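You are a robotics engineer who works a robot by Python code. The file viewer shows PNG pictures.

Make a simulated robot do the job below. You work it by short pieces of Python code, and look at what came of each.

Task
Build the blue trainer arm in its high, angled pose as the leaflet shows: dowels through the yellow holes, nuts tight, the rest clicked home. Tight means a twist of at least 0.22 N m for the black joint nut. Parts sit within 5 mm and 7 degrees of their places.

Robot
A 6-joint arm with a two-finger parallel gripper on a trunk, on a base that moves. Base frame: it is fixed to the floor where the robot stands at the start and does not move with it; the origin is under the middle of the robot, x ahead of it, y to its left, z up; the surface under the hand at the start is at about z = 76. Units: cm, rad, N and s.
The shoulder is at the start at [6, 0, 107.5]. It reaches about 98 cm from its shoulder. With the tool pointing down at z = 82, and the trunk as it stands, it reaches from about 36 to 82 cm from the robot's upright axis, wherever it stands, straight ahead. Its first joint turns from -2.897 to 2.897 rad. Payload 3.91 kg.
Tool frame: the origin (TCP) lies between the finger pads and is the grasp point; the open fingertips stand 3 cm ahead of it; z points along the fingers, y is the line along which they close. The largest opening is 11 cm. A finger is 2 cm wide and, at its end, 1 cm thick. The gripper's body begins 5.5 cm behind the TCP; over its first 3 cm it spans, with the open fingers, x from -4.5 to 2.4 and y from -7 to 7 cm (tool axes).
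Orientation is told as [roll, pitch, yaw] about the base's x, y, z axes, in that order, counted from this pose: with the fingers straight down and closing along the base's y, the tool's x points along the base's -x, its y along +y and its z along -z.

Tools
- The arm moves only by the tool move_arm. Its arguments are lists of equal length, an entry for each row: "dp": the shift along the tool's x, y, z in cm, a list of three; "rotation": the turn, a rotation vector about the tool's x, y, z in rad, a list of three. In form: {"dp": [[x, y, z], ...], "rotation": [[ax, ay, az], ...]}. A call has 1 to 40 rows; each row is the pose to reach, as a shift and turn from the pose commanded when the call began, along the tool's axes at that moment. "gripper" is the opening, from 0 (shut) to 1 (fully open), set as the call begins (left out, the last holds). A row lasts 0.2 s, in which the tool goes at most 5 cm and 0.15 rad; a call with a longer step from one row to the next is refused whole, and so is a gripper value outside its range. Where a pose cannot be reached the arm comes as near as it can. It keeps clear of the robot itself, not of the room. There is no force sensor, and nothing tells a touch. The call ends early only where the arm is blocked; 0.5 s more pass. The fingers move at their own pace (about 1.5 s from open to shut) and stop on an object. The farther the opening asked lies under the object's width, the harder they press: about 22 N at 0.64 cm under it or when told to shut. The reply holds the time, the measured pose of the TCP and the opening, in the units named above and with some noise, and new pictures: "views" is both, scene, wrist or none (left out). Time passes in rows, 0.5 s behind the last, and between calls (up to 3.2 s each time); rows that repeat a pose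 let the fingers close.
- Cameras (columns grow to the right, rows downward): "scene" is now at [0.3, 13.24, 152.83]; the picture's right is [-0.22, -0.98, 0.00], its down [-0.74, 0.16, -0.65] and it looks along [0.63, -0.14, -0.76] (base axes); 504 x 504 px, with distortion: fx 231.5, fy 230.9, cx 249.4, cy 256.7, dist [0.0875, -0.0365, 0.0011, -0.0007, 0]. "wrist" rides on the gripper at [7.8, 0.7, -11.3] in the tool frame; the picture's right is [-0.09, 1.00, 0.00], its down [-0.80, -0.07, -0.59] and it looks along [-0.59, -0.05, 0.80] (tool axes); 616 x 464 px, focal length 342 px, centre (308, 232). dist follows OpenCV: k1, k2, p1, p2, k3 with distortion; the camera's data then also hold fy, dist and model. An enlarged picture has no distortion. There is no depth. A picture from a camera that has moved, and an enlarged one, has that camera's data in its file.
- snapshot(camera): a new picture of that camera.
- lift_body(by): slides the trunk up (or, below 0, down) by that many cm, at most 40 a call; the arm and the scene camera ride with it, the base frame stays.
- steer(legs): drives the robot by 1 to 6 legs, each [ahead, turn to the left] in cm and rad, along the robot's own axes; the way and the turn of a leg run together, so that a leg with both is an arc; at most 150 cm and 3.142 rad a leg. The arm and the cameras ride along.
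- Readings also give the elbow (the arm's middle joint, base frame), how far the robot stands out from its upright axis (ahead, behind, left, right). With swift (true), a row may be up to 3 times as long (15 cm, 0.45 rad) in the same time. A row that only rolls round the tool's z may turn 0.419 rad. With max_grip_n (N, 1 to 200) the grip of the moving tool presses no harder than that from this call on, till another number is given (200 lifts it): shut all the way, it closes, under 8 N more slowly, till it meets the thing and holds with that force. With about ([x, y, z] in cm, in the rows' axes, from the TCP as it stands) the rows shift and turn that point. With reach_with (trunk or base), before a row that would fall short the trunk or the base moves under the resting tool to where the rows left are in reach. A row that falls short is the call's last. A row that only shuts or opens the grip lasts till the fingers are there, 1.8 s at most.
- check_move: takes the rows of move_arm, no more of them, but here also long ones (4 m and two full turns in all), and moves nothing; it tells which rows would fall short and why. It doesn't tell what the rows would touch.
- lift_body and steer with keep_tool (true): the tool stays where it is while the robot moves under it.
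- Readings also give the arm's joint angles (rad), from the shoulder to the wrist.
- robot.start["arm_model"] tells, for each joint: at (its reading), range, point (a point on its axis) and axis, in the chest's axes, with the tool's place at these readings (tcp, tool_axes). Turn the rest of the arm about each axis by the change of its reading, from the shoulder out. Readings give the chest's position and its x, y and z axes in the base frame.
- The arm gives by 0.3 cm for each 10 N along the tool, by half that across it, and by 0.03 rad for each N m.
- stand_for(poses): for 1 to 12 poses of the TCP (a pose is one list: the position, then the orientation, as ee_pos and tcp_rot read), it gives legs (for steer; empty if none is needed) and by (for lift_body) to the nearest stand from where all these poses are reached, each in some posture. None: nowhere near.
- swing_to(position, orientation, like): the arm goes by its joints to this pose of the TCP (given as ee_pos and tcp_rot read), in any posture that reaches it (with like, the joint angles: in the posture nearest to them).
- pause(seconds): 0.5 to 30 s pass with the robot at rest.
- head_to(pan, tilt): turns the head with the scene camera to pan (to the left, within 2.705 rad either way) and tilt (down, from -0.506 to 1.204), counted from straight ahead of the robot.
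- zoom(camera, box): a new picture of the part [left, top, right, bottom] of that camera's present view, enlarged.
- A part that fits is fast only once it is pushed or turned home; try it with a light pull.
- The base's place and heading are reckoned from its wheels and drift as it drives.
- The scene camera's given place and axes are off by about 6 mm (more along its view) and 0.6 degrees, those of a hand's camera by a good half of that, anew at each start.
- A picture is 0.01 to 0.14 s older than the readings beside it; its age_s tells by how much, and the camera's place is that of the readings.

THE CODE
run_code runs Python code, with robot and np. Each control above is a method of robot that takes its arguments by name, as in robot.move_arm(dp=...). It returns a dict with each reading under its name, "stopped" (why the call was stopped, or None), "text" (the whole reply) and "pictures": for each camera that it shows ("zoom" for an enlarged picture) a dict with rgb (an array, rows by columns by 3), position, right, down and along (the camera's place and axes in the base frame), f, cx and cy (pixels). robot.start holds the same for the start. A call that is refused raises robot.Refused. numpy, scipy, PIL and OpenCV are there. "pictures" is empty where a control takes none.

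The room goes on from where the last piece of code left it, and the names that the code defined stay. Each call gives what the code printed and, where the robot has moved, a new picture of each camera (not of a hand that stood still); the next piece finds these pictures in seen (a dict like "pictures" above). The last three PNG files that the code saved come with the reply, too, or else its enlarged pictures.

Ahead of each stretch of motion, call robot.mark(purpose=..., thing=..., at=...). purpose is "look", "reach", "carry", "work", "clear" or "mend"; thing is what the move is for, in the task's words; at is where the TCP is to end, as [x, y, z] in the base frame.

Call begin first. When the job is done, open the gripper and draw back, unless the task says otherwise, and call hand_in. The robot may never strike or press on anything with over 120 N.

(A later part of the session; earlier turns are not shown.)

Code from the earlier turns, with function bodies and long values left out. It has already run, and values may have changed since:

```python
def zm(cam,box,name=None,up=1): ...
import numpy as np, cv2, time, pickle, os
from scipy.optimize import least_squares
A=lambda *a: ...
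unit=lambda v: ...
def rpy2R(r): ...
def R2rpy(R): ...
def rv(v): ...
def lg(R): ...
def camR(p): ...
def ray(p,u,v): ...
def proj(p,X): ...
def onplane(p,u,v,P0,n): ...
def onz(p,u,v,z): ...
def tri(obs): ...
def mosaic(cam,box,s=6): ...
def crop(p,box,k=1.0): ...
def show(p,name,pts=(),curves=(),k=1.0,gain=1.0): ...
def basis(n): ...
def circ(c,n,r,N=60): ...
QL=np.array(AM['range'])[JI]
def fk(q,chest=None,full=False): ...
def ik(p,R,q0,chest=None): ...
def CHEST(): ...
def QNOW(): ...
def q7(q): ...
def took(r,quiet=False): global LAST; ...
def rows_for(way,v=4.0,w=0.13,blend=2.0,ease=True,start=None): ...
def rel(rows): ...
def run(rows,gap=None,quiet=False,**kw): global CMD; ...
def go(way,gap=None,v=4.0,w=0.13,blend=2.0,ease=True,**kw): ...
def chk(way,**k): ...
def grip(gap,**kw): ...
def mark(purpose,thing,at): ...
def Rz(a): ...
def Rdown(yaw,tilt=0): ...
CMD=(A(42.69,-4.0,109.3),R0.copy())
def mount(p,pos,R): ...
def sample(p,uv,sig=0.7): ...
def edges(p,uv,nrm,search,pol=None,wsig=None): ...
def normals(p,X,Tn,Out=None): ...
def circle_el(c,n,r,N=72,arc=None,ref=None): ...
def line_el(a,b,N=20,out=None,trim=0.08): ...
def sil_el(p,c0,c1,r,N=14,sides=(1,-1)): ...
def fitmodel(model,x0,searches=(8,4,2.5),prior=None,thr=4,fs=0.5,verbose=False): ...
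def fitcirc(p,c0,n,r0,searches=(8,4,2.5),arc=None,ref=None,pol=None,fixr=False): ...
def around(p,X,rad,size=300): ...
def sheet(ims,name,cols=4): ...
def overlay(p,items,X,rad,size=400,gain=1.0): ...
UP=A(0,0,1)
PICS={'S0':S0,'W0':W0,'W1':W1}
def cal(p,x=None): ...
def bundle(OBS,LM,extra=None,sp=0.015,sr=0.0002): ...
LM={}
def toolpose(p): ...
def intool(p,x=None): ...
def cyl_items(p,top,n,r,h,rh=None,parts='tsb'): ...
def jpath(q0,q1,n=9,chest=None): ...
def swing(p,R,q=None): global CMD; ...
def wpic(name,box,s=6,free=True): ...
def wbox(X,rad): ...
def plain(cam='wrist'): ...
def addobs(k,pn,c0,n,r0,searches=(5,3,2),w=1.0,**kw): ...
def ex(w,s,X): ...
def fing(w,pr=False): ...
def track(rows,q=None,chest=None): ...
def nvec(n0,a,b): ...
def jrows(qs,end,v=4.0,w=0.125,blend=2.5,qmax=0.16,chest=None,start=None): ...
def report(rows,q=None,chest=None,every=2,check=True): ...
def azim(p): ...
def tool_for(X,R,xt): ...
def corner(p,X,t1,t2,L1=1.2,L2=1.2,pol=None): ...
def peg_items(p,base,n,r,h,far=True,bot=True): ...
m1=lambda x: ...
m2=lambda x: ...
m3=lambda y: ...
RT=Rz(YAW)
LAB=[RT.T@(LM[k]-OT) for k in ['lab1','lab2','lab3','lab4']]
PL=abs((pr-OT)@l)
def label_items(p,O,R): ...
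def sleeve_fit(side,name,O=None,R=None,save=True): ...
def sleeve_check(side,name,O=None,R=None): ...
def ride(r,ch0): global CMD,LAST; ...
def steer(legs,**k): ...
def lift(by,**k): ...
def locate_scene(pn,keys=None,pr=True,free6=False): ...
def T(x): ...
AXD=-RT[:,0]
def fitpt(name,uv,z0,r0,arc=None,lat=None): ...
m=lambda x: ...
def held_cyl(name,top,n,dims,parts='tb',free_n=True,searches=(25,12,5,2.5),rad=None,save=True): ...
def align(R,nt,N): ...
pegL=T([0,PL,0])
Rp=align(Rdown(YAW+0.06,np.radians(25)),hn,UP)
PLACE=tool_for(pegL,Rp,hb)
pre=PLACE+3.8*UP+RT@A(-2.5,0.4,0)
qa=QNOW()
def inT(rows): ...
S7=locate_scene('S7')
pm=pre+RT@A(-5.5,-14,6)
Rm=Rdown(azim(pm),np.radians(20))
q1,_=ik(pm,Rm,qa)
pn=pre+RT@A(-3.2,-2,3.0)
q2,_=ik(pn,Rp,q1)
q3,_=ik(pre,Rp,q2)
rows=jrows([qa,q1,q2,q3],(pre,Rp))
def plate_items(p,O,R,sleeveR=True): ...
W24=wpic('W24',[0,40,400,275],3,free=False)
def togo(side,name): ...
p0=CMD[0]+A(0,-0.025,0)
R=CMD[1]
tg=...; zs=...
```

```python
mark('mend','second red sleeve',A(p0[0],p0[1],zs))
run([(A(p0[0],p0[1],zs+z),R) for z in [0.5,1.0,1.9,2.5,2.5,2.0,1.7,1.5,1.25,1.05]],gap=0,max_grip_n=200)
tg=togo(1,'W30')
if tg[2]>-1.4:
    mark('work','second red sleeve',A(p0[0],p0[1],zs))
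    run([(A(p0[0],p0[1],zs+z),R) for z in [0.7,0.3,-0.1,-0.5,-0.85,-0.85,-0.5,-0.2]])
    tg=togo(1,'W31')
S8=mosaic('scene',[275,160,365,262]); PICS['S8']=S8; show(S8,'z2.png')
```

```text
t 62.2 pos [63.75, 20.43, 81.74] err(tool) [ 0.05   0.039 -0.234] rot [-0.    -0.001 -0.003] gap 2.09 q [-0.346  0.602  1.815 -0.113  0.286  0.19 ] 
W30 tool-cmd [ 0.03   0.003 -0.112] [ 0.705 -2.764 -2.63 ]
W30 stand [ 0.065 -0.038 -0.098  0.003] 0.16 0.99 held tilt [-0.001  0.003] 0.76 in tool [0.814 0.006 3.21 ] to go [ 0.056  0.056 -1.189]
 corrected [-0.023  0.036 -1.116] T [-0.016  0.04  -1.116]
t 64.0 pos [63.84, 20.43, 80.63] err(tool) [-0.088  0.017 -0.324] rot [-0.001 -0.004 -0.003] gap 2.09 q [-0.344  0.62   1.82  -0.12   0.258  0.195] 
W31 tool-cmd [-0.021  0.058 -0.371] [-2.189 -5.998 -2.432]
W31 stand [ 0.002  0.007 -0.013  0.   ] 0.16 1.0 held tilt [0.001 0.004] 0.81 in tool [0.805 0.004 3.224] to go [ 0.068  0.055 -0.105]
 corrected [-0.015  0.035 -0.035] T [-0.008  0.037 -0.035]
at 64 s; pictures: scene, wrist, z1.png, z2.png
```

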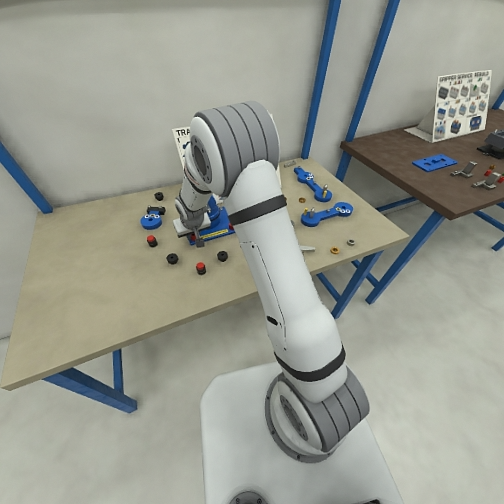

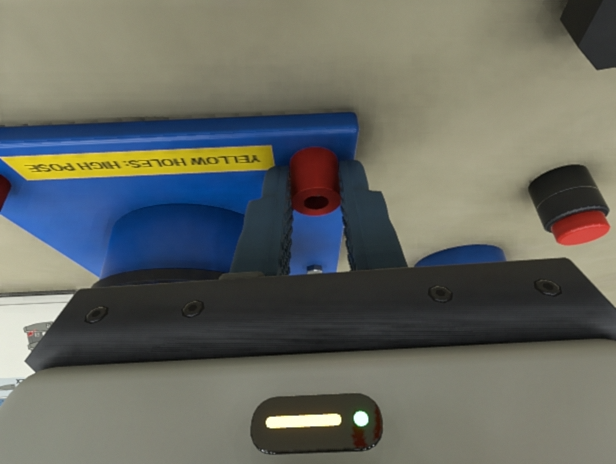

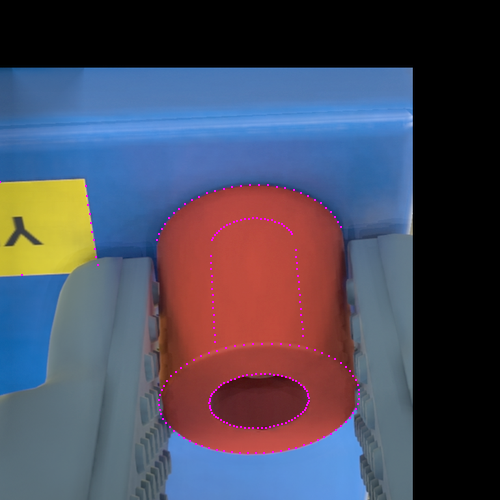

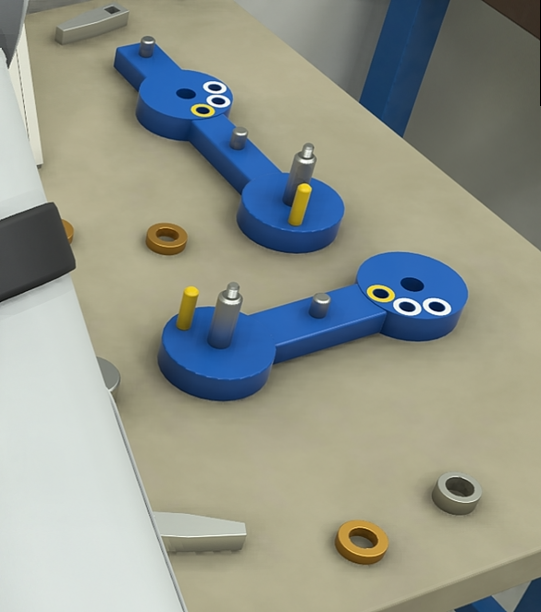

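```python
PICS['S8']['fix']=PICS['S7']['fix']; PICS['S3']['fix']=PICS['S4']['fix']
S8c=cal(PICS['S8']); S3c=cal(PICS['S3'])
ZL=78.2
def polar(r,a): return A(r*np.cos(a),r*np.sin(a),0)
raw={}
for k,uv,r0,pol in [('L1hub',(412,284),0.85,A(1,1,1)),('L1y',(380,293),0.52,A(1,1,-.3)),('L1w2',(407,306),0.52,A(1,1,1)),('L1w1',(436,306),0.52,A(1,1,1)),('L2hub',(186,93),0.85,A(1,1,1)),('L2y',(203,110),0.52,A(1,1,-.3)),('L2w2',(218,101),0.52,A(1,1,1)),('L2w1',(214,87),0.52,A(1,1,1))]:
    c0=onz(S8c,*uv,ZL); m=lambda x:[(p,circle_el(x[:3],UP,x[3],N=40),pol) for p in (S8c,S3c)]
    x,info=fitmodel(m,[*c0,r0],searches=(3,2,2),prior=lambda x:(x[2]-ZL)/0.2*0.3); raw[k]=x; print(k,x,info['rms'],info['inl'])
for L in ['L1','L2']:
    for k in ['y','w2','w1']:
        v=raw[L+k][:2]-raw[L+'hub'][:2]; print(L,k,np.linalg.norm(v).round(3),np.degrees(np.arctan2(v[1],v[0])).round(1))
for k,uv in [('L1ax',(221,340)),('L1dow',(186,325)),('L1peg',(320,312)),('L2ax',(297,196)),('L2dow',(297,220)),('L2peg',(238,143)),('L2tailpeg',(146,51))]:
    raw[k]=onz(S8c,*uv,ZL); v=(raw[k]-raw[k[:2]+'hub'][:3])[:2]; print(k,raw[k],np.linalg.norm(v).round(2),np.degrees(np.arctan2(v[1],v[0])).round(1))
show(crop(S8c,[140,230,480,410],3.5),'z1.png'); show(cal(PICS['W23']),'z2.png',k=0.8)
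```

```text
L1hub [ 69.797 -42.536  77.937   0.793] 0.14 1.0
L1y [ 69.244 -39.851  77.982   0.522] 0.13 1.0
L1w2 [ 67.512 -41.     77.981   0.536] 0.13 1.0
L1w1 [ 67.106 -43.036  77.974   0.53 ] 0.12 1.0
L2hub [ 96.922 -35.933  77.934   0.785] 0.12 1.0
L2y [ 94.179 -36.327  77.977   0.507] 0.14 1.0
L2w2 [ 95.239 -38.085  77.994   0.522] 0.13 1.0
L2w1 [ 97.345 -38.617  77.941   0.522] 0.12 1.0
L1 y 2.742 101.6
L1 w2 2.753 146.1
L1 w1 2.737 -169.5
L2 y 2.771 -171.8
L2 w2 2.732 -128.0
L2 w1 2.718 -81.0
L1ax [ 66.54  -26.817  78.2  ] 16.05 101.7
L1dow [ 68.514 -25.067  78.2  ] 17.52 94.2
L1peg [ 67.967 -34.635  78.2  ] 8.11 103.0
L2ax [ 81.171 -38.732  78.2  ] 16.0 -169.9
L2dow [ 78.313 -37.478  78.2  ] 18.67 -175.3
L2peg [ 88.82  -37.123  78.2  ] 8.19 -171.6
L2tailpeg [103.646 -34.836  78.2  ] 6.81 9.3
at 64 s; pictures: z1.png, z2.png
```

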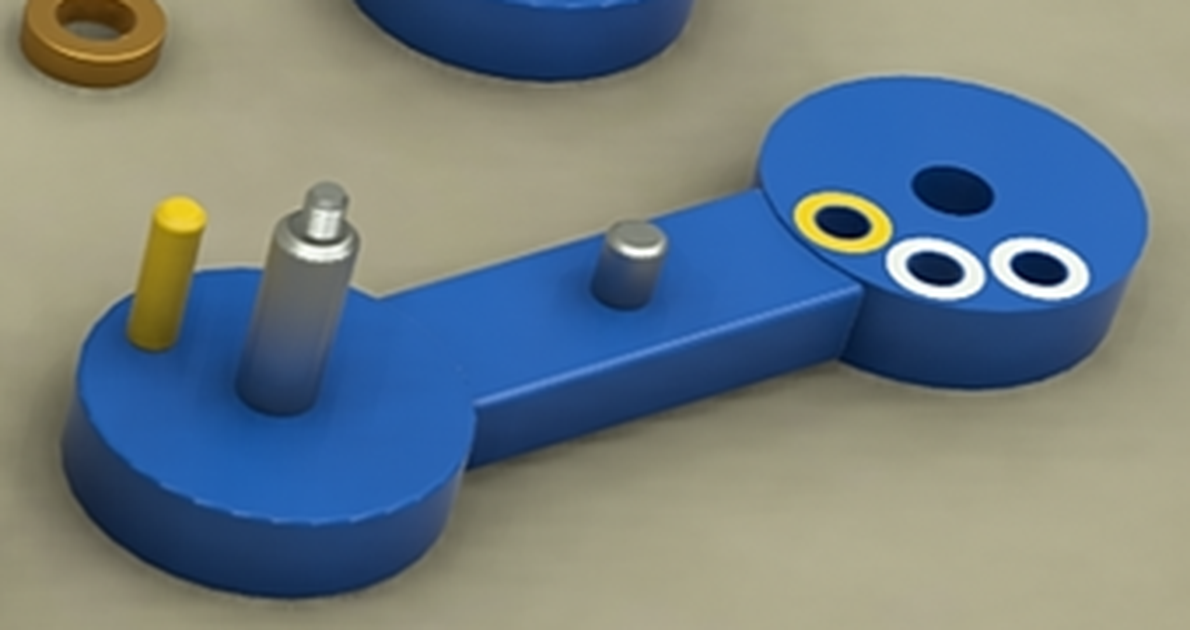

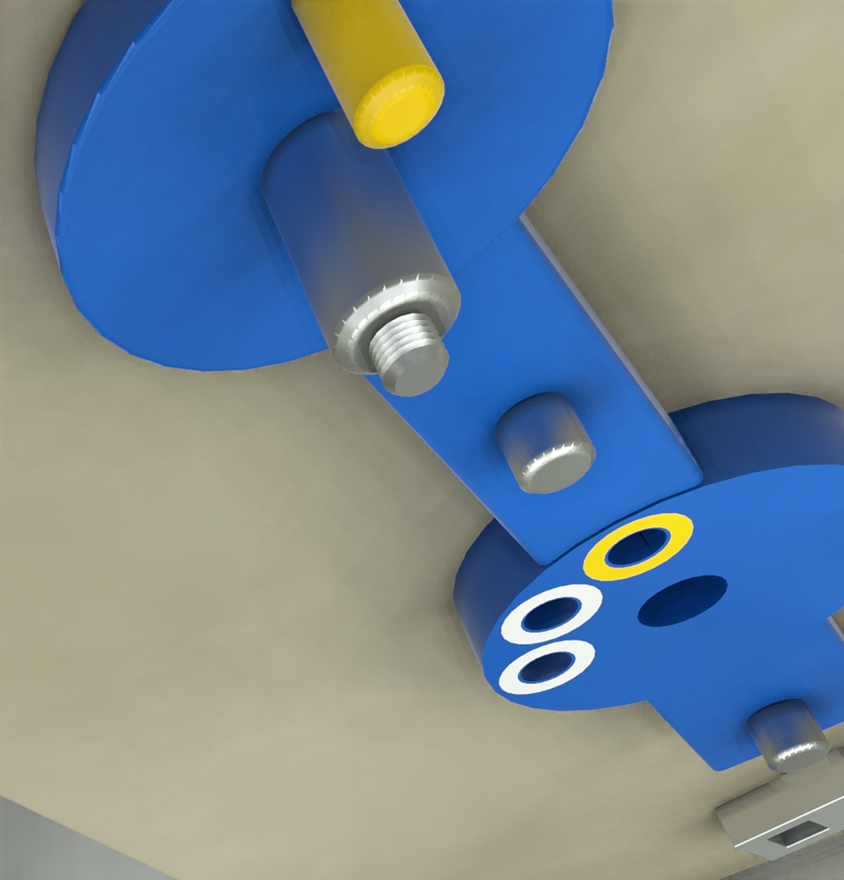

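```python
def pin_items(p,base,n,r,h,h0=0.,bot=True,far=True,ch=0.12,sides=(1,-1),pol=None):
    """pin from base along n, with a chamfered end"""
    base=A(base); n=unit(n); v=p['position']-base; it=[(p,e,pol) for e in sil_el(p,base+h0*n,base+(h-ch)*n,r,sides=sides)]
    if bot: it.append((p,circle_el(base,n,r,arc=(-65,65),ref=v),pol))
    if far:
        e=abs(unit(v)@n); it.append((p,circle_el(base+(h-ch+ch*np.sqrt(1-e*e))*n,n,r-ch+ch*e,arc=(135,225),ref=v),pol))
    return it
YP=A(-1,-1,1)
def joint_items(p,c,n,dirn,D,parts='DASW'):
    """c centre of the disc's face, n outward, dirn unit towards the dowel; D=(Rdisc,ra,ha,rs,hs,rho,rd,hd)"""
    it=[]
    if 'D' in parts: it.append((p,circle_el(c,n,D[0],N=90)))
    if 'A' in parts: it+=pin_items(p,c,n,D[1],D[2],far=False)
    if 'S' in parts: it+=pin_items(p,c+D[2]*n,n,D[3],D[4],h0=0.3,bot=False,ch=0.1)
    if 'W' in parts: it+=pin_items(p,c+D[5]*dirn,n,D[6],D[7],pol=YP)
    return it
W23c=cal(PICS['W23']); ZL=77.95
def mL2(x):
    out=[]
    for p,dx in [(S8c,0),(S3c,0),(W23c,x[11:14])]: out+=joint_items(p,A(x[0],x[1],ZL)+dx,UP,polar(1,x[2]),x[3:11])
    for k,r_ in [('L2hub',0.795),('L2y',0.52),('L2w2',0.52),('L2w1',0.52)]: out.append((W23c,circle_el(A(*raw[k][:2],ZL)+x[11:14],UP,r_,N=30),A(1,1,1)))
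    return out
c0=onz(S8c,297,196,ZL); dd=onz(S8c,297,220,ZL)-c0
x0=[c0[0],c0[1],np.arctan2(dd[1],dd[0]),3.75,0.75,3.9,0.37,0.85,2.75,0.43,2.9,0,0,0]
x,info=fitmodel(mL2,x0,searches=(20,12,6,3),prior=lambda x:np.r_[x[11:14]/0.1,(x[5]-3.9)/0.3,(x[5]+x[7]-4.75)/1]); print(x,info['rms'],info['inl'],info['sd']); XL2=x
ims=[overlay(W23c,mL2(x),A(x[0],x[1],ZL+2),4.2,480),overlay(S8c,mL2(x),A(x[0],x[1],ZL+2),4.5,480)]
Sc=[cal(PICS[n]) for n in ['S4','S5','S6','S7']]
def Tdir(a): return RT@A(0,np.sin(a),np.cos(a))
mS=lambda x: sum([joint_items(p,T(x[:3]),AXD,Tdir(x[3]),x[4:12]) for p in Sc],[])
x,info=fitmodel(mS,[4.4,0,10.41,0.05,*XL2[3:11]],searches=(8,5,3,2),prior=lambda x:np.r_[x[1]/0.03,(x[9]-2.75)/0.05,(x[6]-XL2[5])/0.3]); print(x,info['rms'],info['inl'],info['sd']); XS=x
ims.append(overlay(Sc[2],mS(x),T([2.5,0,10.4]),4.5,480)); sheet(ims,'z1.png')
```

```text
[ 81.493 -38.927   2.727   3.765   0.736   3.774   0.404   0.4     2.791   0.435   2.658  -0.013   0.012  -0.011] 0.86 0.43 [  0.061   0.081   6.263   0.051   0.091   1.082   0.733   1.209 110.337   0.547  69.691   0.134   0.029   0.087]
[ 4.336  0.007 10.475  0.18   3.749  0.797  3.773  0.186  0.617  2.676  0.505  2.942] 0.52 0.92 [0.053 0.011 0.048 0.003 0.007 0.009 0.31  0.01  0.312 0.018 0.007 0.026]
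at 64 s; pictures: z1.png
```

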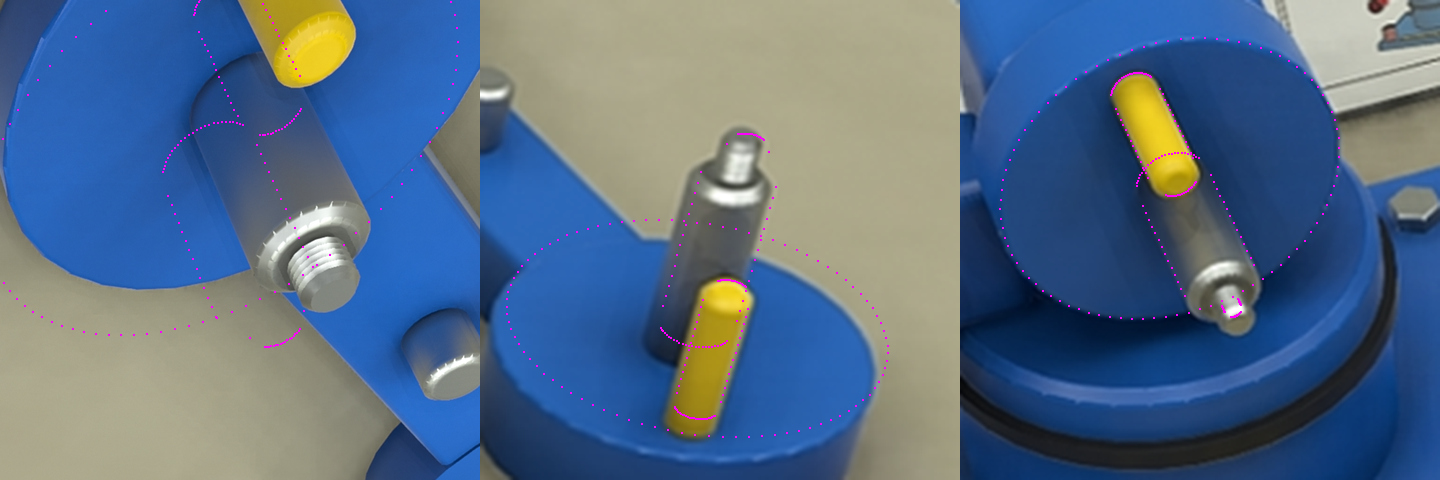

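```python
RHUB=0.83; RHO=2.72
def holes_items(p,hub,n,xd,angs=(0,45,90),rh=None,rho=None,rr=(0.53,0.93),hubhole=True):
    n=unit(n); yd=np.cross(n,xd); it=[(p,circle_el(hub,n,rh or RHUB,N=36),A(1,1,1))] if hubhole else []
    for a in angs:
        c=hub+(rho or RHO)*(np.cos(np.radians(a))*xd+np.sin(np.radians(a))*yd)
        it.append((p,circle_el(c,n,rr[1],N=30),YP))
    return it
c0=onz(S8c,293,202,ZL); h0=raw['L2hub']; a0=np.arctan2(*(c0-h0[:3])[1::-1])
def mA(x):
    out=[]; xd=polar(1,x[2]); hub=A(x[0],x[1],ZL)
    for p,dx in [(S8c,0),(S3c,0),(W23c,x[8:11])]:
        out.append((p,circle_el(hub+dx+x[3]*xd,UP,x[4],N=90,arc=(-150,150),ref=xd))); out+=holes_items(p,hub+dx,UP,xd,rh=x[5],rho=x[6],rr=(0,x[7]))
    return out
xa,info=fitmodel(mA,[h0[0],h0[1],a0,np.linalg.norm(c0-h0[:3]),3.75,0.8,2.74,0.93,0,0,0],searches=(14,8,4,2.5),prior=lambda x:x[8:11]/0.3); print(xa,info['rms'],info['inl'])
cA=A(xa[0],xa[1],ZL)+xa[3]*polar(1,xa[2])
dd=onz(S8c,296,222,ZL)-cA
def mL2(x): return sum([joint_items(p,cA+dx,UP,polar(1,x[0]),[xa[4],*x[1:8]]) for p,dx in [(S8c,0),(S3c,0),(W23c,xa[8:11])]],[])
x,info=fitmodel(mL2,[np.arctan2(dd[1],dd[0]),0.79,3.75,0.39,0.9,2.72,0.49,2.95],searches=(12,8,4,2.5),prior=lambda x:A((x[2]-3.75)/0.05)); print(x,np.degrees(x[0]-xa[2]),info['rms'],info['inl']); XL2=x
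sheet([overlay(W23c,mA(xa)+mL2(x),cA+A(3,0.5,1.5),6,640),overlay(S8c,mA(xa)+mL2(x),cA+2*UP,4.5,480)],'z1.png')
```

```text
[ 96.897 -35.905  -2.987  16.21    3.82    0.8     2.715   0.959  -0.3     0.324   0.055] 0.5 0.95
[2.772 0.766 3.75  0.37  1.048 2.597 0.505 2.936] 330.01040509387553 0.53 0.88
at 64 s; pictures: z1.png
```

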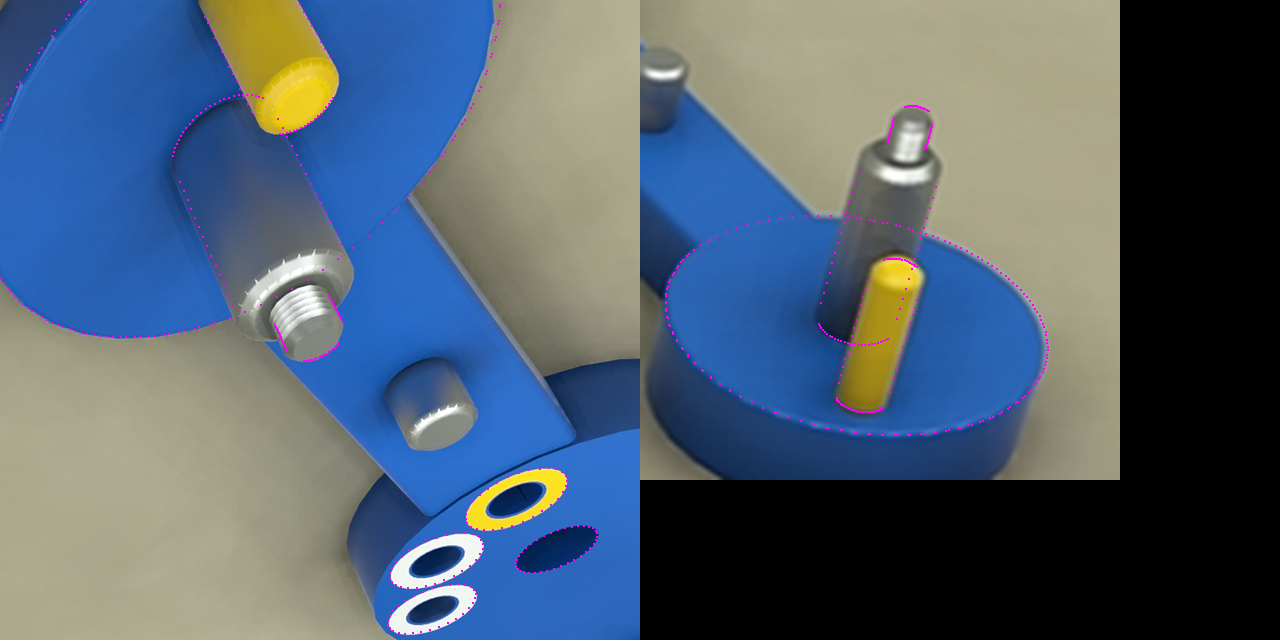

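```python
JD=[3.75,0.785,3.75,0.37,1.03,2.70,0.49,2.94]
ZT=76.1; ZTIP=2.85
def Rins(roll,R=None):
    R=RT if R is None else R; z=R[:,0]; x=R@A(0,np.sin(roll),np.cos(roll)); return np.array([x,np.cross(z,x),z]).T
def Rpick(p,j7): return Rdown(azim(p)-j7)
S7c=cal(PICS['S7']); wAc,_,_=fitcirc(S8c,A(*LM['wA'][:2],ZT+0.6),UP,0.85); print(wAc)
Rg=Rpick(wAc,-1.4); G=A(wAc[0],wAc[1],ZT+0.12+ZTIP); pre=G+5*UP
qa=QNOW(); p1=CMD[0]+RT@A(-3.5,0.2,4.5); q1,_=ik(p1,CMD[1],qa)
pm=A(54,0,90); q2,_=ik(pm,Rpick(pm,-0.5),q1); q3,e=ik(pre,Rg,q2+A(0,0,0,0,0,-0.9)); print(q1,q2,q3,e)
rows=jrows([qa,q1,q2,q3],(pre,Rg)); report(rows,every=2,check=False)
```

```text
[ 48.946 -29.289  76.7  ]
[-0.358  0.488  1.911 -0.128  0.306  0.217] [ 0.003  0.355  1.891  0.     0.896 -0.5  ] [ 0.593  0.52   1.81  -0.     0.811 -1.4  ] 2.4875961931338438e-14
0 tip [64.6 20.7 78.3] cam [50.5 17.2 86.9] q [-0.35  0.61  1.83 -0.12  0.27  0.2 ] 0.0
2 tip [62.2 18.4 81.5] cam [48.3 15.1 90.6] q [-0.33  0.5   1.89 -0.12  0.35  0.16] 0.0
4 tip [60.1 11.7 83.4] cam [47.5  8.6 94.3] q [-0.23  0.44  1.9  -0.08  0.52 -0.05] 0.0
6 tip [57.1  4.7 85.2] cam [46.7  1.3 98. ] q [-0.1   0.39  1.9  -0.04  0.73 -0.3 ] 0.0
8 tip [54.7 -1.8 86.3] cam [ 46.1  -6.2 100.2] q [ 0.04  0.37  1.88 -0.    0.87 -0.55] 0.0
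10 tip [54.4 -9.1 85.3] cam [ 46.4 -14.2  99.3] q [ 0.19  0.41  1.87  0.    0.87 -0.78] 0.0
12 tip [ 53.5 -16.4  83.8] cam [ 45.9 -22.1  97.8] q [ 0.33  0.45  1.85  0.    0.85 -1.  ] 0.0
14 tip [ 51.5 -23.6  82.3] cam [ 44.3 -29.8  96.3] q [ 0.47  0.49  1.83 -0.    0.83 -1.22] 0.0
16 tip [ 49.3 -28.5  81.2] cam [ 42.5 -35.2  95.2] q [ 0.58  0.52  1.81 -0.    0.81 -1.38] 0.0
17 tip [ 48.9 -29.3  81.1] cam [ 42.2 -36.   95.1] q [ 0.59  0.52  1.81 -0.    0.81 -1.4 ] 0.0
at 64 s; pictures: none, as the robot has not moved
```

```python
mark('clear','second red sleeve',p1)
grip(4.8)
mark('reach','brass washer',G)
run(rows)
def table_cyl(name,top,dims,parts='tb',searches=(25,12,5,2.5),save=True,freez=True):
    p=wpic(name,wbox([top,top-dims[1]*UP],dims[0]+0.4),free=False)
    m=lambda y: cyl_items(p,y[:3],UP,*dims,parts=parts)
    y,info=fitmodel(m,top,searches=searches,prior=lambda y:(y[2]-top[2])/(1.0 if freez else 0.001)); tp,tR=toolpose(p); print(name,y,info['rms'],info['inl'],'in tool',tR.T@(y-tp))
    if save: overlay(p,m(y),y-dims[1]/2*UP,dims[0]+0.9,360,gain=1.3).save('z1.png')
    return y,tR.T@(y-tp)
WD=[1.48,0.6,0.853]
y,yt=table_cyl('W32',wAc,WD)
p=cal(PICS['W32']); x,info=fitmodel(lambda x:cyl_items(p,A(x[0],x[1],y[2]),UP,x[2],x[3],x[4],parts='tb'),[y[0],y[1],*WD],searches=(4,2.5)); print(x,info['rms'],info['inl'])
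```

```text
t 65.2 pos [63.76, 20.26, 80.3] err(tool) [ 0.161 -0.129 -0.078] rot [-0.002  0.004  0.007] gap 4.8 q [-0.342  0.625  1.817 -0.113  0.267  0.197] 
t 69.4 pos [48.81, -29.39, 84.23] err(tool) [ 0.167  0.028 -0.16 ] rot [ 0.002  0.002 -0.001] gap 4.8 q [ 0.595  0.515  1.815 -0.003  0.812 -1.401] 
W32 tool-cmd [ 0.038  0.115 -0.158] [-0.784  1.464 -1.759]
W32 [ 48.925 -28.988  76.745] 0.64 0.63 in tool [-0.253  0.102  7.483]
[ 48.925 -28.98    1.475   0.821   0.861] 0.68 0.8
at 69 s; pictures: scene, wrist, z1.png
```

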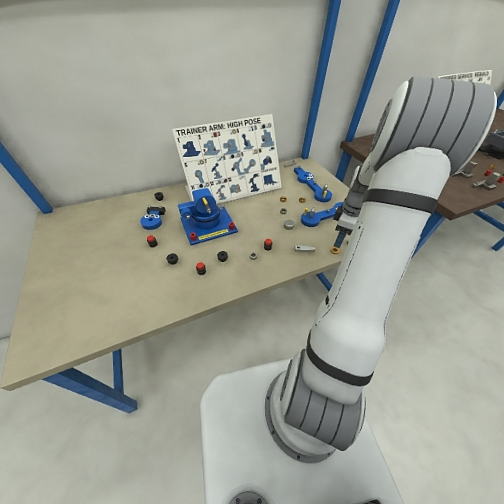

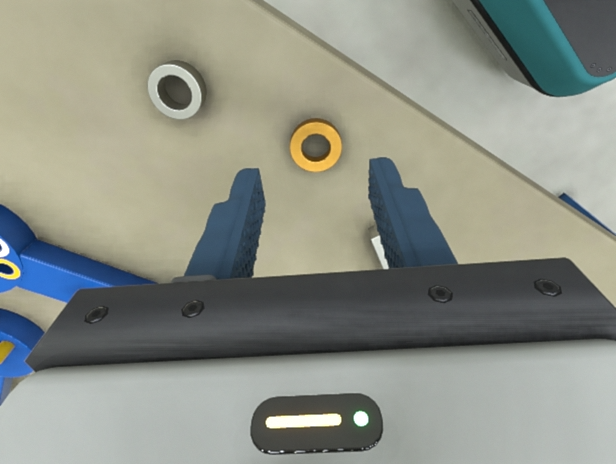

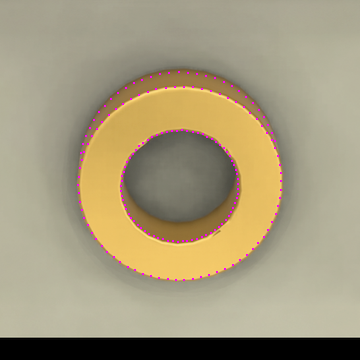

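```python
WD=[1.48,0.76,0.86]; NZ=A(0,0,-1)
G=CMD[0]+CMD[1]@(yt-A(0,0,2.32)); print(G)
go([(G+2*UP,CMD[1]),(G,CMD[1],1.2)],v=3)
ht,hn=held_cyl('H',A(0,0,2.3),NZ,WD,free_n=False)
```

```text
[ 49.047 -29.036  78.907]
t 70.7 pos [48.9, -29.0, 78.94] err(tool) [ 0.075  0.131 -0.033] rot [ 0.     0.002 -0.001] gap 4.8 q [ 0.588  0.597  1.848 -0.005  0.698 -1.393] 
H tool-cmd [-0.059  0.131 -0.121] [-0.757  1.43  -0.753]
H top [ 0.141 -0.162  2.126] n [-0. -0. -1.] 0.65 0.85
at 71 s; pictures: scene, wrist, z1.png
```

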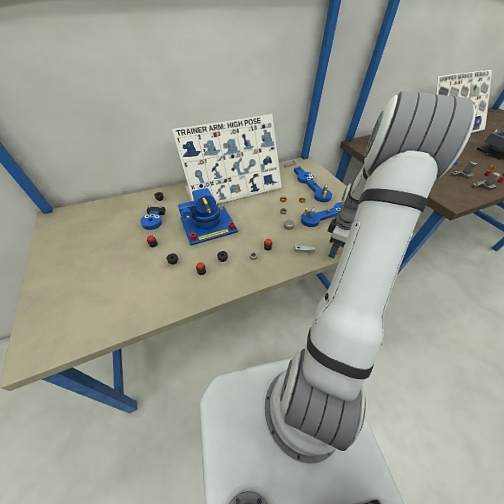

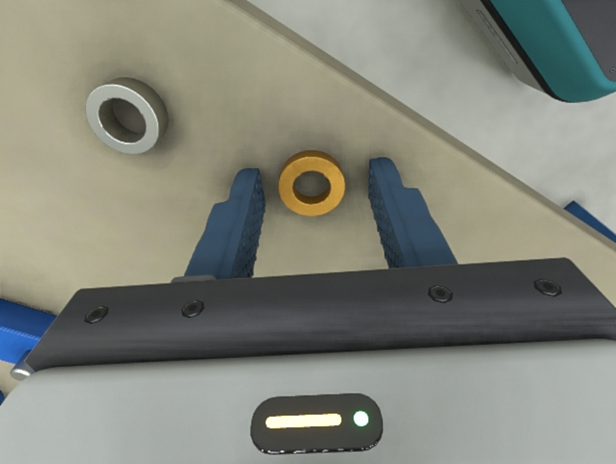

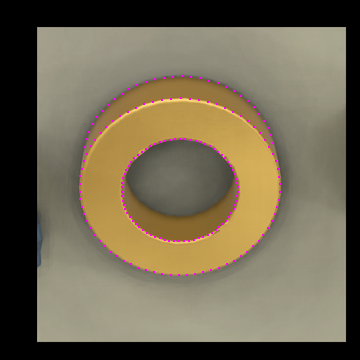

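```python
grip(0)
ht,hn=held_cyl('H',A(0.14,0,2.13),NZ,WD)
SH=A(4.35,0,10.47)   # shoulder disc face centre in the stand's frame
Ri=Rins(-0.22); hb=ht-WD[1]*NZ
pre=tool_for(T(SH+A(-4.8-2.5,0,0)),Ri,hb); PLACE=tool_for(T(SH),Ri,hb)
qa=QNOW(); p1=CMD[0]+4*UP; q1,_=ik(p1,CMD[1],qa)
q3,e=ik(pre,Ri,A(-0.2,0.6,2.4,0,-1.4,-2.9)); q4,e4=ik(PLACE,Ri,q3); print(q3,e,q4,e4)
q2,_=ik(pre+RT@A(-4,-3,1.5),Ri@rv([0,0,0.15]),q3); print(q2)
rows=jrows([qa,q1,q2,q3],(pre,Ri)); report(rows,every=2); print(inT(rows)[-8:])
```

```text
t 71.7 pos [48.93, -29.03, 78.92] err(tool) [ 0.076  0.088 -0.013] rot [ 0.002  0.002 -0.001] gap 2.88 q [ 0.588  0.599  1.848 -0.005  0.696 -1.393] 
H tool-cmd [-0.057  0.095 -0.101] [-0.097  1.468 -0.629]
H top [0.152 0.008 2.097] n [-0.003  0.001 -1.   ] 0.64 0.81
[-0.226  0.656  2.361  0.03  -1.447 -2.925] 1.0976487043393599e-10 [-0.22   0.718  2.143  0.026 -1.29  -2.929] 2.1052320502170585e-12
[-0.135  0.585  2.482 -0.061 -1.496 -2.767]
0 tip [ 49.1 -29.1  76.8] cam [ 42.3 -35.7  90.8] q [ 0.59  0.59  1.83  0.    0.72 -1.4 ] 0.0
2 tip [ 50.7 -28.3  78.8] cam [ 43.7 -35.1  92.7] q [ 0.56  0.55  1.84  0.    0.69 -1.45] 0.0
4 tip [ 53.9 -26.2  77.7] cam [ 46.8 -33.1  91.4] q [ 0.5   0.54  1.9  -0.01  0.49 -1.57] 0.0
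6 tip [ 57.1 -23.6  76.8] cam [ 49.7 -30.5  90.4] q [ 0.43  0.55  1.97 -0.01  0.28 -1.7 ] 0.0
8 tip [ 59.9 -20.4  76.6] cam [ 52.3 -27.4  90. ] q [ 0.36  0.55  2.03 -0.02  0.06 -1.83] 0.0
10 tip [ 62.2 -16.8  76.9] cam [ 54.3 -23.7  90.2] q [ 0.29  0.56  2.09 -0.03 -0.16 -1.96] 0.0
12 tip [ 63.9 -12.7  77.8] cam [ 55.6 -19.5  90.8] q [ 0.22  0.56  2.16 -0.03 -0.38 -2.09] 0.0
14 tip [64.9 -8.3 79.2] cam [ 55.9 -14.9  92. ] q [ 0.15  0.57  2.22 -0.04 -0.6  -2.23] 0.0
16 tip [65.  -3.6 81.2] cam [ 55.1 -10.   93.4] q [ 0.08  0.57  2.29 -0.04 -0.83 -2.37] 0.0
18 tip [64.1  1.1 83.7] cam [53.2 -5.2 95. ] q [ 0.    0.58  2.36 -0.05 -1.07 -2.51] 0.0
20 tip [62.   5.8 86.7] cam [49.9 -0.5 96.7] q [-0.08  0.58  2.43 -0.06 -1.32 -2.66] 0.0
22 tip [61.7 10.4 88.2] cam [48.7  4.6 97.3] q [-0.17  0.62  2.42 -0.02 -1.46 -2.83] 0.0
24 tip [63.2 12.7 87.6] cam [49.9  7.6 96.8] q [-0.23  0.66  2.36  0.03 -1.45 -2.93] 0.0
25 every row is in reach
[[ -4.1 -13.9   5.1]
 [ -4.2 -11.5   6.4]
 [ -4.6  -9.    7.9]
 [ -5.3  -6.5   9.4]
 [ -5.5  -4.1  10.6]
 [ -4.7  -2.   10.9]
 [ -3.5  -0.6  10.6]
 [ -2.8   0.   10.3]]
at 72 s; pictures: scene, wrist, z1.png
```

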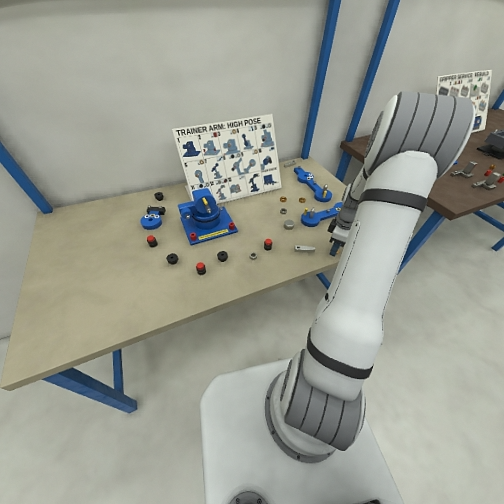

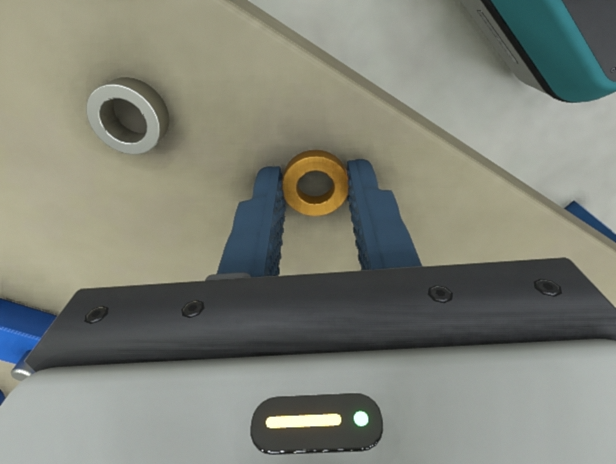

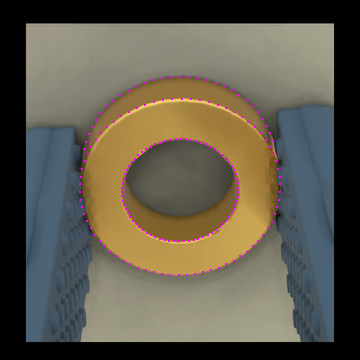

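```python
lib6=r'''
def boxpts(x0,x1,y0,y1,z0,z1,s=1.0):
    g=[np.linspace(a,b,max(2,int(np.ceil((b-a)/s))+1)) for a,b in [(x0,x1),(y0,y1),(z0,z1)]]
    P=np.array(np.meshgrid(*g,indexing='ij')).reshape(3,-1).T
    on=np.zeros(len(P),bool)
    for i in range(3): on|=(P[:,i]==g[i][0])|(P[:,i]==g[i][-1])
    return P[on]
def cylpts(c0,n,r,h,s=1.0):
    N=max(8,int(2*np.pi*r/s)); return np.vstack([circ(A(c0)+t*unit(n),n,r,N) for t in np.linspace(0,h,max(2,int(h/s)+1))])
def handpts(g):
    w=max(5.7,g/2+1.5)
    return {'finger':np.vstack([boxpts(-1,1,*sorted([s*g/2,s*(g/2+t)]),z0,z1,0.7) for s in (1,-1) for t,z0,z1 in [(1,0.6,2.85),(1.8,-5.5,0.6)]]),
      'body':np.vstack([boxpts(-4.5,2.4,-w,w,-8.5,-5.5),boxpts(-4.5,3.5,-5.7,5.7,-12,-8.5)]),
      'cam':np.vstack([boxpts(5.7,10.3,-2,2.8,-14.5,-9.5),boxpts(3,7,-1,1.5,-16,-12)]),
      'wrist':cylpts([0,0,-26],[0,0,1],5.6,14,1.6)}
def sd_cyl(P,c,n,r,h):
    v=P-c; a=v@n; q=np.linalg.norm(v-a[:,None]*n,axis=1)-r; b=np.abs(a-h/2)-h/2
    return np.minimum(np.maximum(q,b),0)+np.hypot(np.maximum(q,0),np.maximum(b,0))
def sd_box(P,c,R,hs):
    q=np.abs((P-c)@R)-hs; return np.linalg.norm(np.maximum(q,0),axis=1)+np.minimum(q.max(1),0)
OB=globals().get('OB',{})
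def clearance(rows,gap,held=None,skip=(),Q=None,chest=None,lim=2.0,sub=2):
    H=handpts(gap)
    if held is not None: H['held']=held
    res={}; seq=[]
    for i,(p,R) in enumerate(rows):
        if i:
            for s in np.arange(1,sub)/sub: a,Ra=rows[i-1]; seq.append((i,a+s*(p-a),Ra@rv(s*lg(Ra.T@R))))
        seq.append((i,p,R))
    for i,p,R in seq:
        W={k:p+v@R.T for k,v in H.items()}
        if Q is not None:
            pts=fk(Q[i][:6],chest,True)[2]; W['forearm']=cylpts(pts[2],pts[4]-pts[2],6.0,np.linalg.norm(pts[4]-pts[2]),3.0)
        for o,L in OB.items():
            if o in skip: continue
            for k,Pw in W.items():
                if (k,o) in skip: continue
                dmin=min((sd_cyl(Pw,*e[1:]) if e[0]=='c' else sd_box(Pw,*e[1:])).min() for e in L)
                if dmin<lim and dmin<res.get((k,o),(9,))[0]: res[(k,o)]=(round(float(dmin),1),i)
    print('clear:',sorted([(v[0],k[0],k[1],v[1]) for k,v in res.items()]) or 'all > %g'%lim); return res
def prows(way,v=4.0,w=0.125,blend=2.5,qmax=0.17,chest=None,start=None,q0=None,pt=(0,0,2.85)):
    """way: (p,R,qguess or None[,speed]); the point pt goes straight, the wrist joints evenly"""
    st=CMD if start is None else start; pt=A(pt); q=QNOW() if q0 is None else q0
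    q,_=ik(st[0],st[1],q,chest); K=[np.r_[st[0]+st[1]@pt,q[3:]]]; Qs=[q]; V=[]
    for wp in way:
        q,e=ik(A(wp[0]),wp[1],q if len(wp)<3 or wp[2] is None else A(wp[2]),chest)
        if e>0.01: print('!! waypoint short',wp[0],e,q)
        K.append(np.r_[A(wp[0])+wp[1]@pt,q[3:]]); Qs.append(q); V.append(wp[3] if len(wp)>3 else v)
    def solve(k,g):
        def f(a): p,R=fk(np.r_[a,k[3:]],chest); return p+R@pt-k[:3]
        return np.r_[least_squares(f,g[:3]).x,k[3:]]
    D=[K[0]];T=[0.];ql=Qs[0];DQ=[ql]
    for a,b,vv in zip(K[:-1],K[1:],V):
        for s in np.linspace(0,1,11)[1:]:
            k=a+s*(b-a); q=solve(k,ql); p0,Ra=fk(ql,chest); p1,Rb=fk(q,chest)
            T.append(T[-1]+max(np.linalg.norm(p1-p0)/vv,np.linalg.norm(lg(Ra.T@Rb))/w,np.abs(q-ql).max()/qmax,1e-5)); D.append(k); DQ.append(q); ql=q
    D=np.array(D);T=np.array(T);DQ=np.array(DQ); n=int(np.ceil(T[-1]+blend)); rows=[];Q=[]
    for i in range(1,n+1):
        t=i/n*(T[-1]+blend)-blend/2+np.linspace(-blend/2,blend/2,9)
        k=np.array([np.interp(t,T,D[:,j]).mean() for j in range(6)]); q=solve(k,np.array([np.interp(t[4],T,DQ[:,j]) for j in range(6)])); rows.append(fk(q,chest)); Q.append(q)
    rows[-1]=(A(way[-1][0]),way[-1][1]); Q=np.array(Q)
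    out=((Q<QL[:,0]+0.02)|(Q>QL[:,1]-0.02)).any(0)
    print('rows',n,'q end',Q[-1],'q4max %.2f'%Q[:,2].max(),'j6 %.2f..%.2f'%(Q[:,4].min(),Q[:,4].max()),'LIMIT '+str(np.nonzero(out)[0]) if out.any() else '')
    return rows,Q
def vcyl(c,r,top): return ('c',A(c[0],c[1],ZT),UP,r,top-ZT)
'''
open('lib6.py','w').write(lib6); exec(lib6)
PART={'spA':(52.1,0.4),'spB':(74.1,-17.7),'spC':onz(S8c,458,486,77.27)[:2],'nutA':(53.35,11.2),'nutB':(55.6,28.2),'nutC':(94.05,33.85),'motA':(55.3,-5.7),'motB':(49.1,18.9),'motC':(65.3,35.25),'cw':(65.06,-17.04),'wB':(81.9,-20.2),'wC':(79.6,-28.2)}
for k,c in PART.items(): OB[k]=[vcyl(c,*{'sp':(1.35,77.3),'nu':(2.1,78.5),'mo':(1.7,80.2),'cw':(2.1,78.1),'wB':(1.5,76.9),'wC':(1.5,76.9)}[k[:2]])]
OB['table']=[('b',T([7.5,-8,0])*A(1,1,0)+A(0,0,ZT-1.5),RT,A(37,62,1.5))]
OB['leaflet']=[('b',A(95,5.5,88),Rz(0.05),A(7,15,12))]
def joint_obs(c,n,dirn): return [('c',c,n,0.8,3.75),('c',c,n,0.4,4.8),('c',c+2.7*dirn,n,0.5,2.95)]
OB['stand']=[('b',T([6.2,0,-0.6]),RT,A(8.3,9.6,0.6)),('c',T([7.6,0,0]),UP,5.3,6.3),('c',T(SH+A(2,0,0)),AXD,3.8,2),('b',T([8.7,0,10]),RT,A(2.5,3,4.3)),('b',T([7.7,6,8]),RT,A(1.5,3.4,2)),('c',T([6.4,7.4,8]),AXD,1.75,2.05)]
OB['bosspeg']=[('c',T([4.35,7.4,8]),AXD,0.65,1.7)]
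OB['reds']=[('c',T([0,s*PL,0]),UP,1.1,2.13) for s in (1,-1)]
OB['axle1']=joint_obs(T(SH),AXD,Tdir(0.175))
def link_obs(hub,n,xd,L=16.1,tail=0):
    R=np.array([xd,np.cross(n,xd),n]).T
    return [('c',hub-1.85*n,n,3.8,1.85),('c',hub+L*xd-1.85*n,n,3.8,1.95),('b',hub+(L-tail)/2*xd-0.88*n,R,A((L+tail)/2,1.9,0.98)),('c',hub+L/2*xd,n,0.65,1.5)]+([('c',hub+6.8*xd,n,0.65,0)] if 0 else [])+([('c',hub-6.8*xd,n,0.65,1.5)] if tail else [])
L1h=A(69.8,-42.5,ZL); L1x=polar(1,np.radians(101.7)); L2h=A(96.9,-35.9,ZL); L2x=polar(1,-2.987)
OB['L1']=link_obs(L1h,UP,L1x)+joint_obs(L1h+16.1*L1x,UP,Rz(-np.pi/3)@L1x)
OB['L2']=link_obs(L2h,UP,L2x,tail=8.6)+joint_obs(L2h+16.1*L2x,UP,Rz(-np.pi/6)@L2x)
OB['jaw1']=[('b',A(51.6,-19.3,76.7),Rz(-0.2),A(1,3.8,0.6))]
OB['handlink']=[vcyl((77.8,36.5),3.8,78),('b',A(84.6,35,77.6),Rz(-0.22),A(1.3,3.8,1.6))]
washer_pts=cylpts(ht,A(0,0,1),1.48,0.76,0.5)
way=[(CMD[0]+5*UP,CMD[1]),(pre+RT@A(-3.0,-2.5,0.5),Ri@rv([0,0,0.1]),q3),(pre,Ri,q3)]
rows,Q=prows(way); clearance(rows[1:],2.9,washer_pts,Q=Q[1:]); print(robot.check_move(**rel(rows))['text'])
```

```text
rows 26 q end [-0.226  0.656  2.361  0.03  -1.447 -2.925] q4max 2.52 j6 -1.46..0.74 
clear: all > 2
every row is in reach
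at 72 s; pictures: scene, wrist
```

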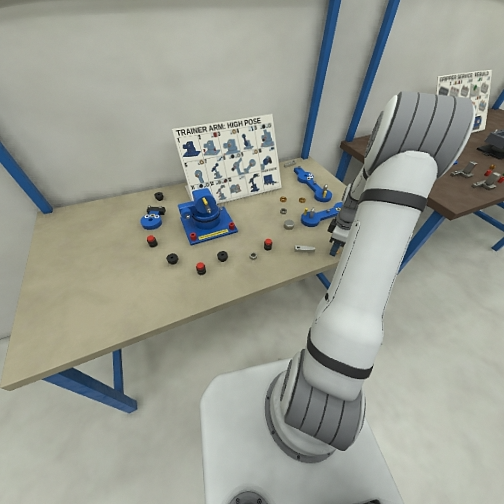

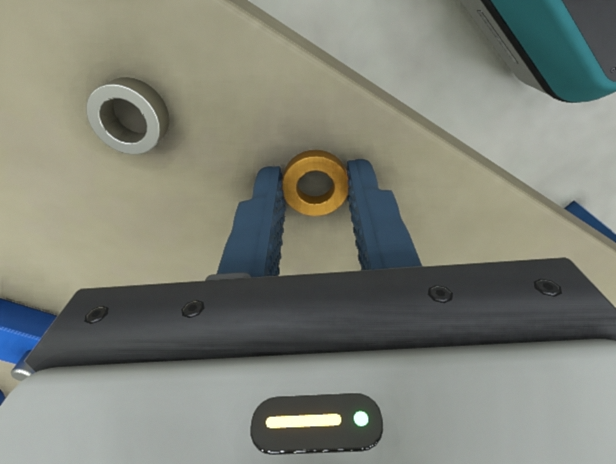

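```python
mark('carry','brass washer',PLACE)
run(rows)
p=wpic('A1',wbox([T(SH),T(SH+A(-7.5,0,0))],3.8),free=False)
its=joint_items(p,T(SH),AXD,Tdir(0.175),JD)
show(p,'z1.png',curves=[i[1][0] for i in its],k=0.8)
```

```text
t 77.3 pos [59.98, 12.18, 87.63] err(tool) [-0.018 -0.123 -0.254] rot [-0.003 -0.    -0.003] gap 2.88 q [-0.23   0.656  2.368  0.035 -1.454 -2.929] 
A1 tool-cmd [ 0.035 -0.196 -0.255] [-1.399 -2.994 -2.217]
at 77 s; pictures: scene, wrist, z1.png
```

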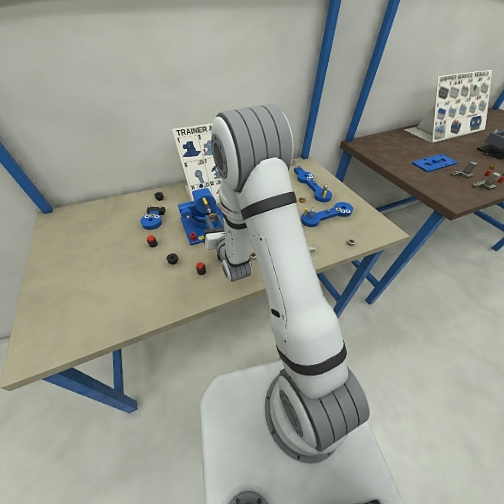

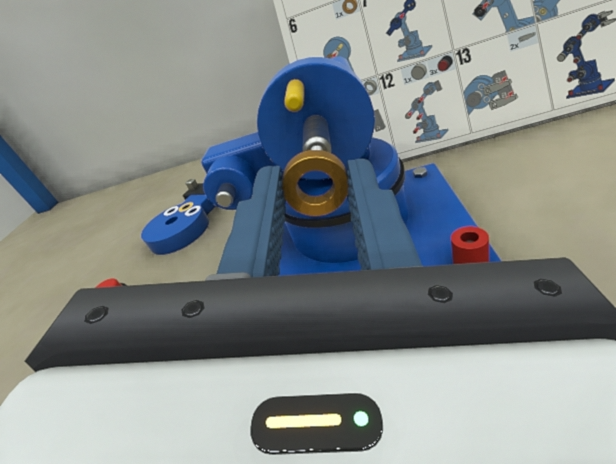

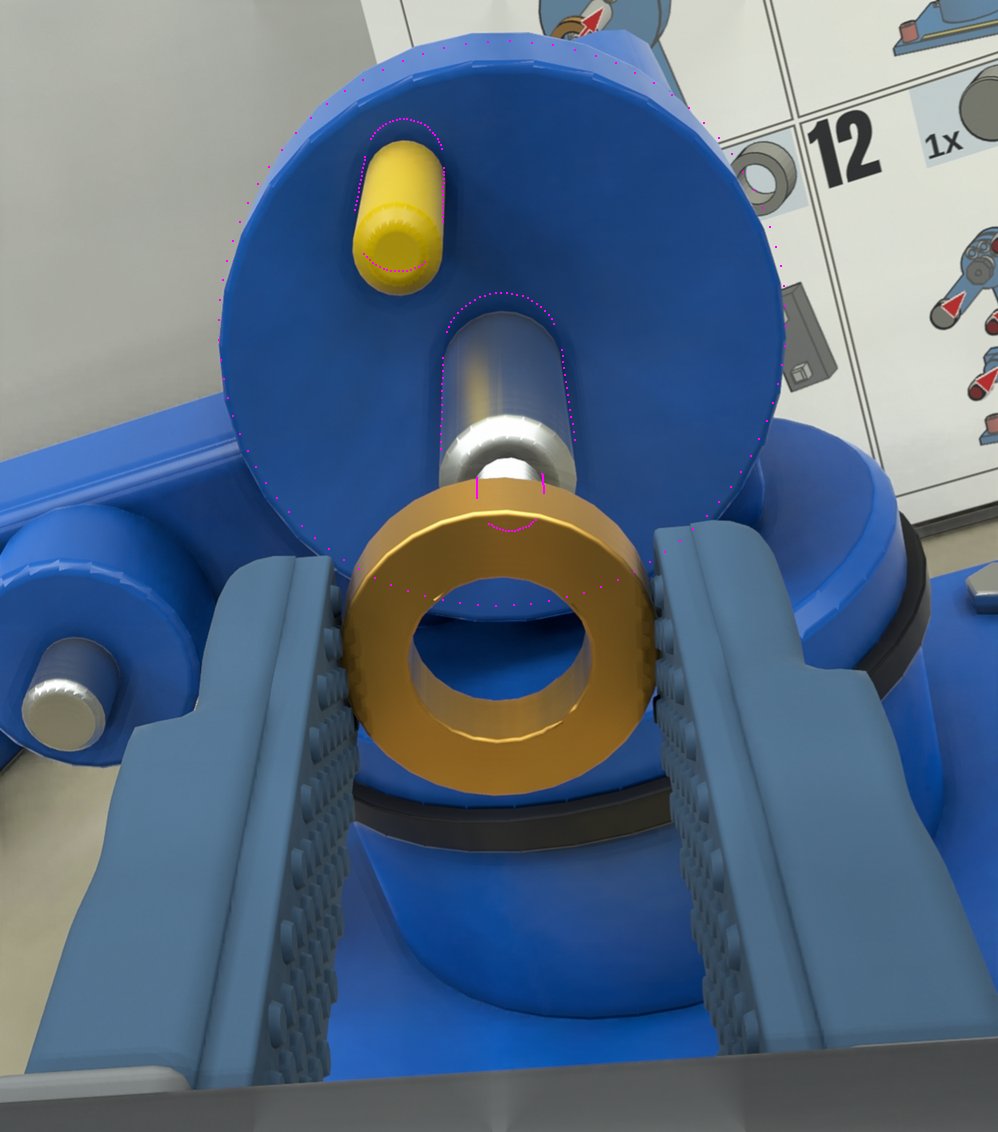

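```python
def fit_joint(p,c0,ang0,parts='DAW',R=None,searches=(30,14,6,3),free=False,D=None,darc=None):
    R=RT if R is None else R; n=-R[:,0]; D=JD if D is None else D
    dirn=lambda a:R@A(0,np.sin(a),np.cos(a))
    def m(x):
        DD=D if not free else [D[0],x[4],D[2],D[3],D[4],x[5],x[6],x[7]]
        it=joint_items(p,c0+R@x[:3],n,dirn(x[3]),DD,parts.replace('D',''))
        if 'D' in parts: it.append((p,circle_el(c0+R@x[:3],n,D[0],N=120,arc=darc,ref=UP)))
        return it
    x0=[0,0,0,ang0]+([D[1],D[5],D[6],D[7]] if free else [])
    x1,_=fitmodel(lambda x:[i for i in m(np.r_[x,x0[3:]]) if len(i)>2 and i[2] is not None] if 'W' in parts else m(np.r_[x,x0[3:]]),[0,0,0],searches=(45,20),prior=lambda x:x/A(0.02,0.5,0.5))
    x,info=fitmodel(m,np.r_[x1,x0[3:]],searches=searches[1:],prior=lambda x:np.r_[x[:3]/0.5,(x[3]-ang0)/0.02]*0.3)
    print('joint',x,info['rms'],info['inl'],info['sd'][:3]); return c0+R@x[:3],x,m(x)
def fit_held(p,top,n,dims,parts='tb',searches=(16,7,3),nsd=0.05):
    q=intool(p); m=lambda y: cyl_items(q,y[:3],nvec(n,y[3],y[4]),*dims,parts=parts)
    y,info=fitmodel(m,[*top,0,0],searches=searches,prior=lambda y:y[3:]/nsd); nn=nvec(n,y[3],y[4]); print('held',y[:3],nn,info['rms'],info['inl'])
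    tp,tR=toolpose(p); return y[:3],nn,cyl_items(p,tp+tR@y[:3],tR@nn,*dims,parts=parts)
c,x,its=fit_joint(p,T(SH),0.175,free=True)
ht,hn,i2=fit_held(p,ht,NZ,WD); tp,tR=toolpose(p); hb=ht-WD[1]*hn
print('to go (T)',RT.T@(c-(tp+tR@hb)),'axis',RT.T@tR@hn)
overlay(p,its+i2,c+2*AXD,4,640).save('z1.png')
```

```text
joint [-0.14   0.061 -0.171  0.18   0.787  2.668  0.502  2.916] 0.6 0.9 [0.016 0.003 0.006]
held [0.164 0.013 2.047] [-0.017  0.008 -1.   ] 0.65 0.73
to go (T) [ 7.464 -0.117 -0.264] axis [-1.    -0.003 -0.016]
at 77 s; pictures: z1.png
```

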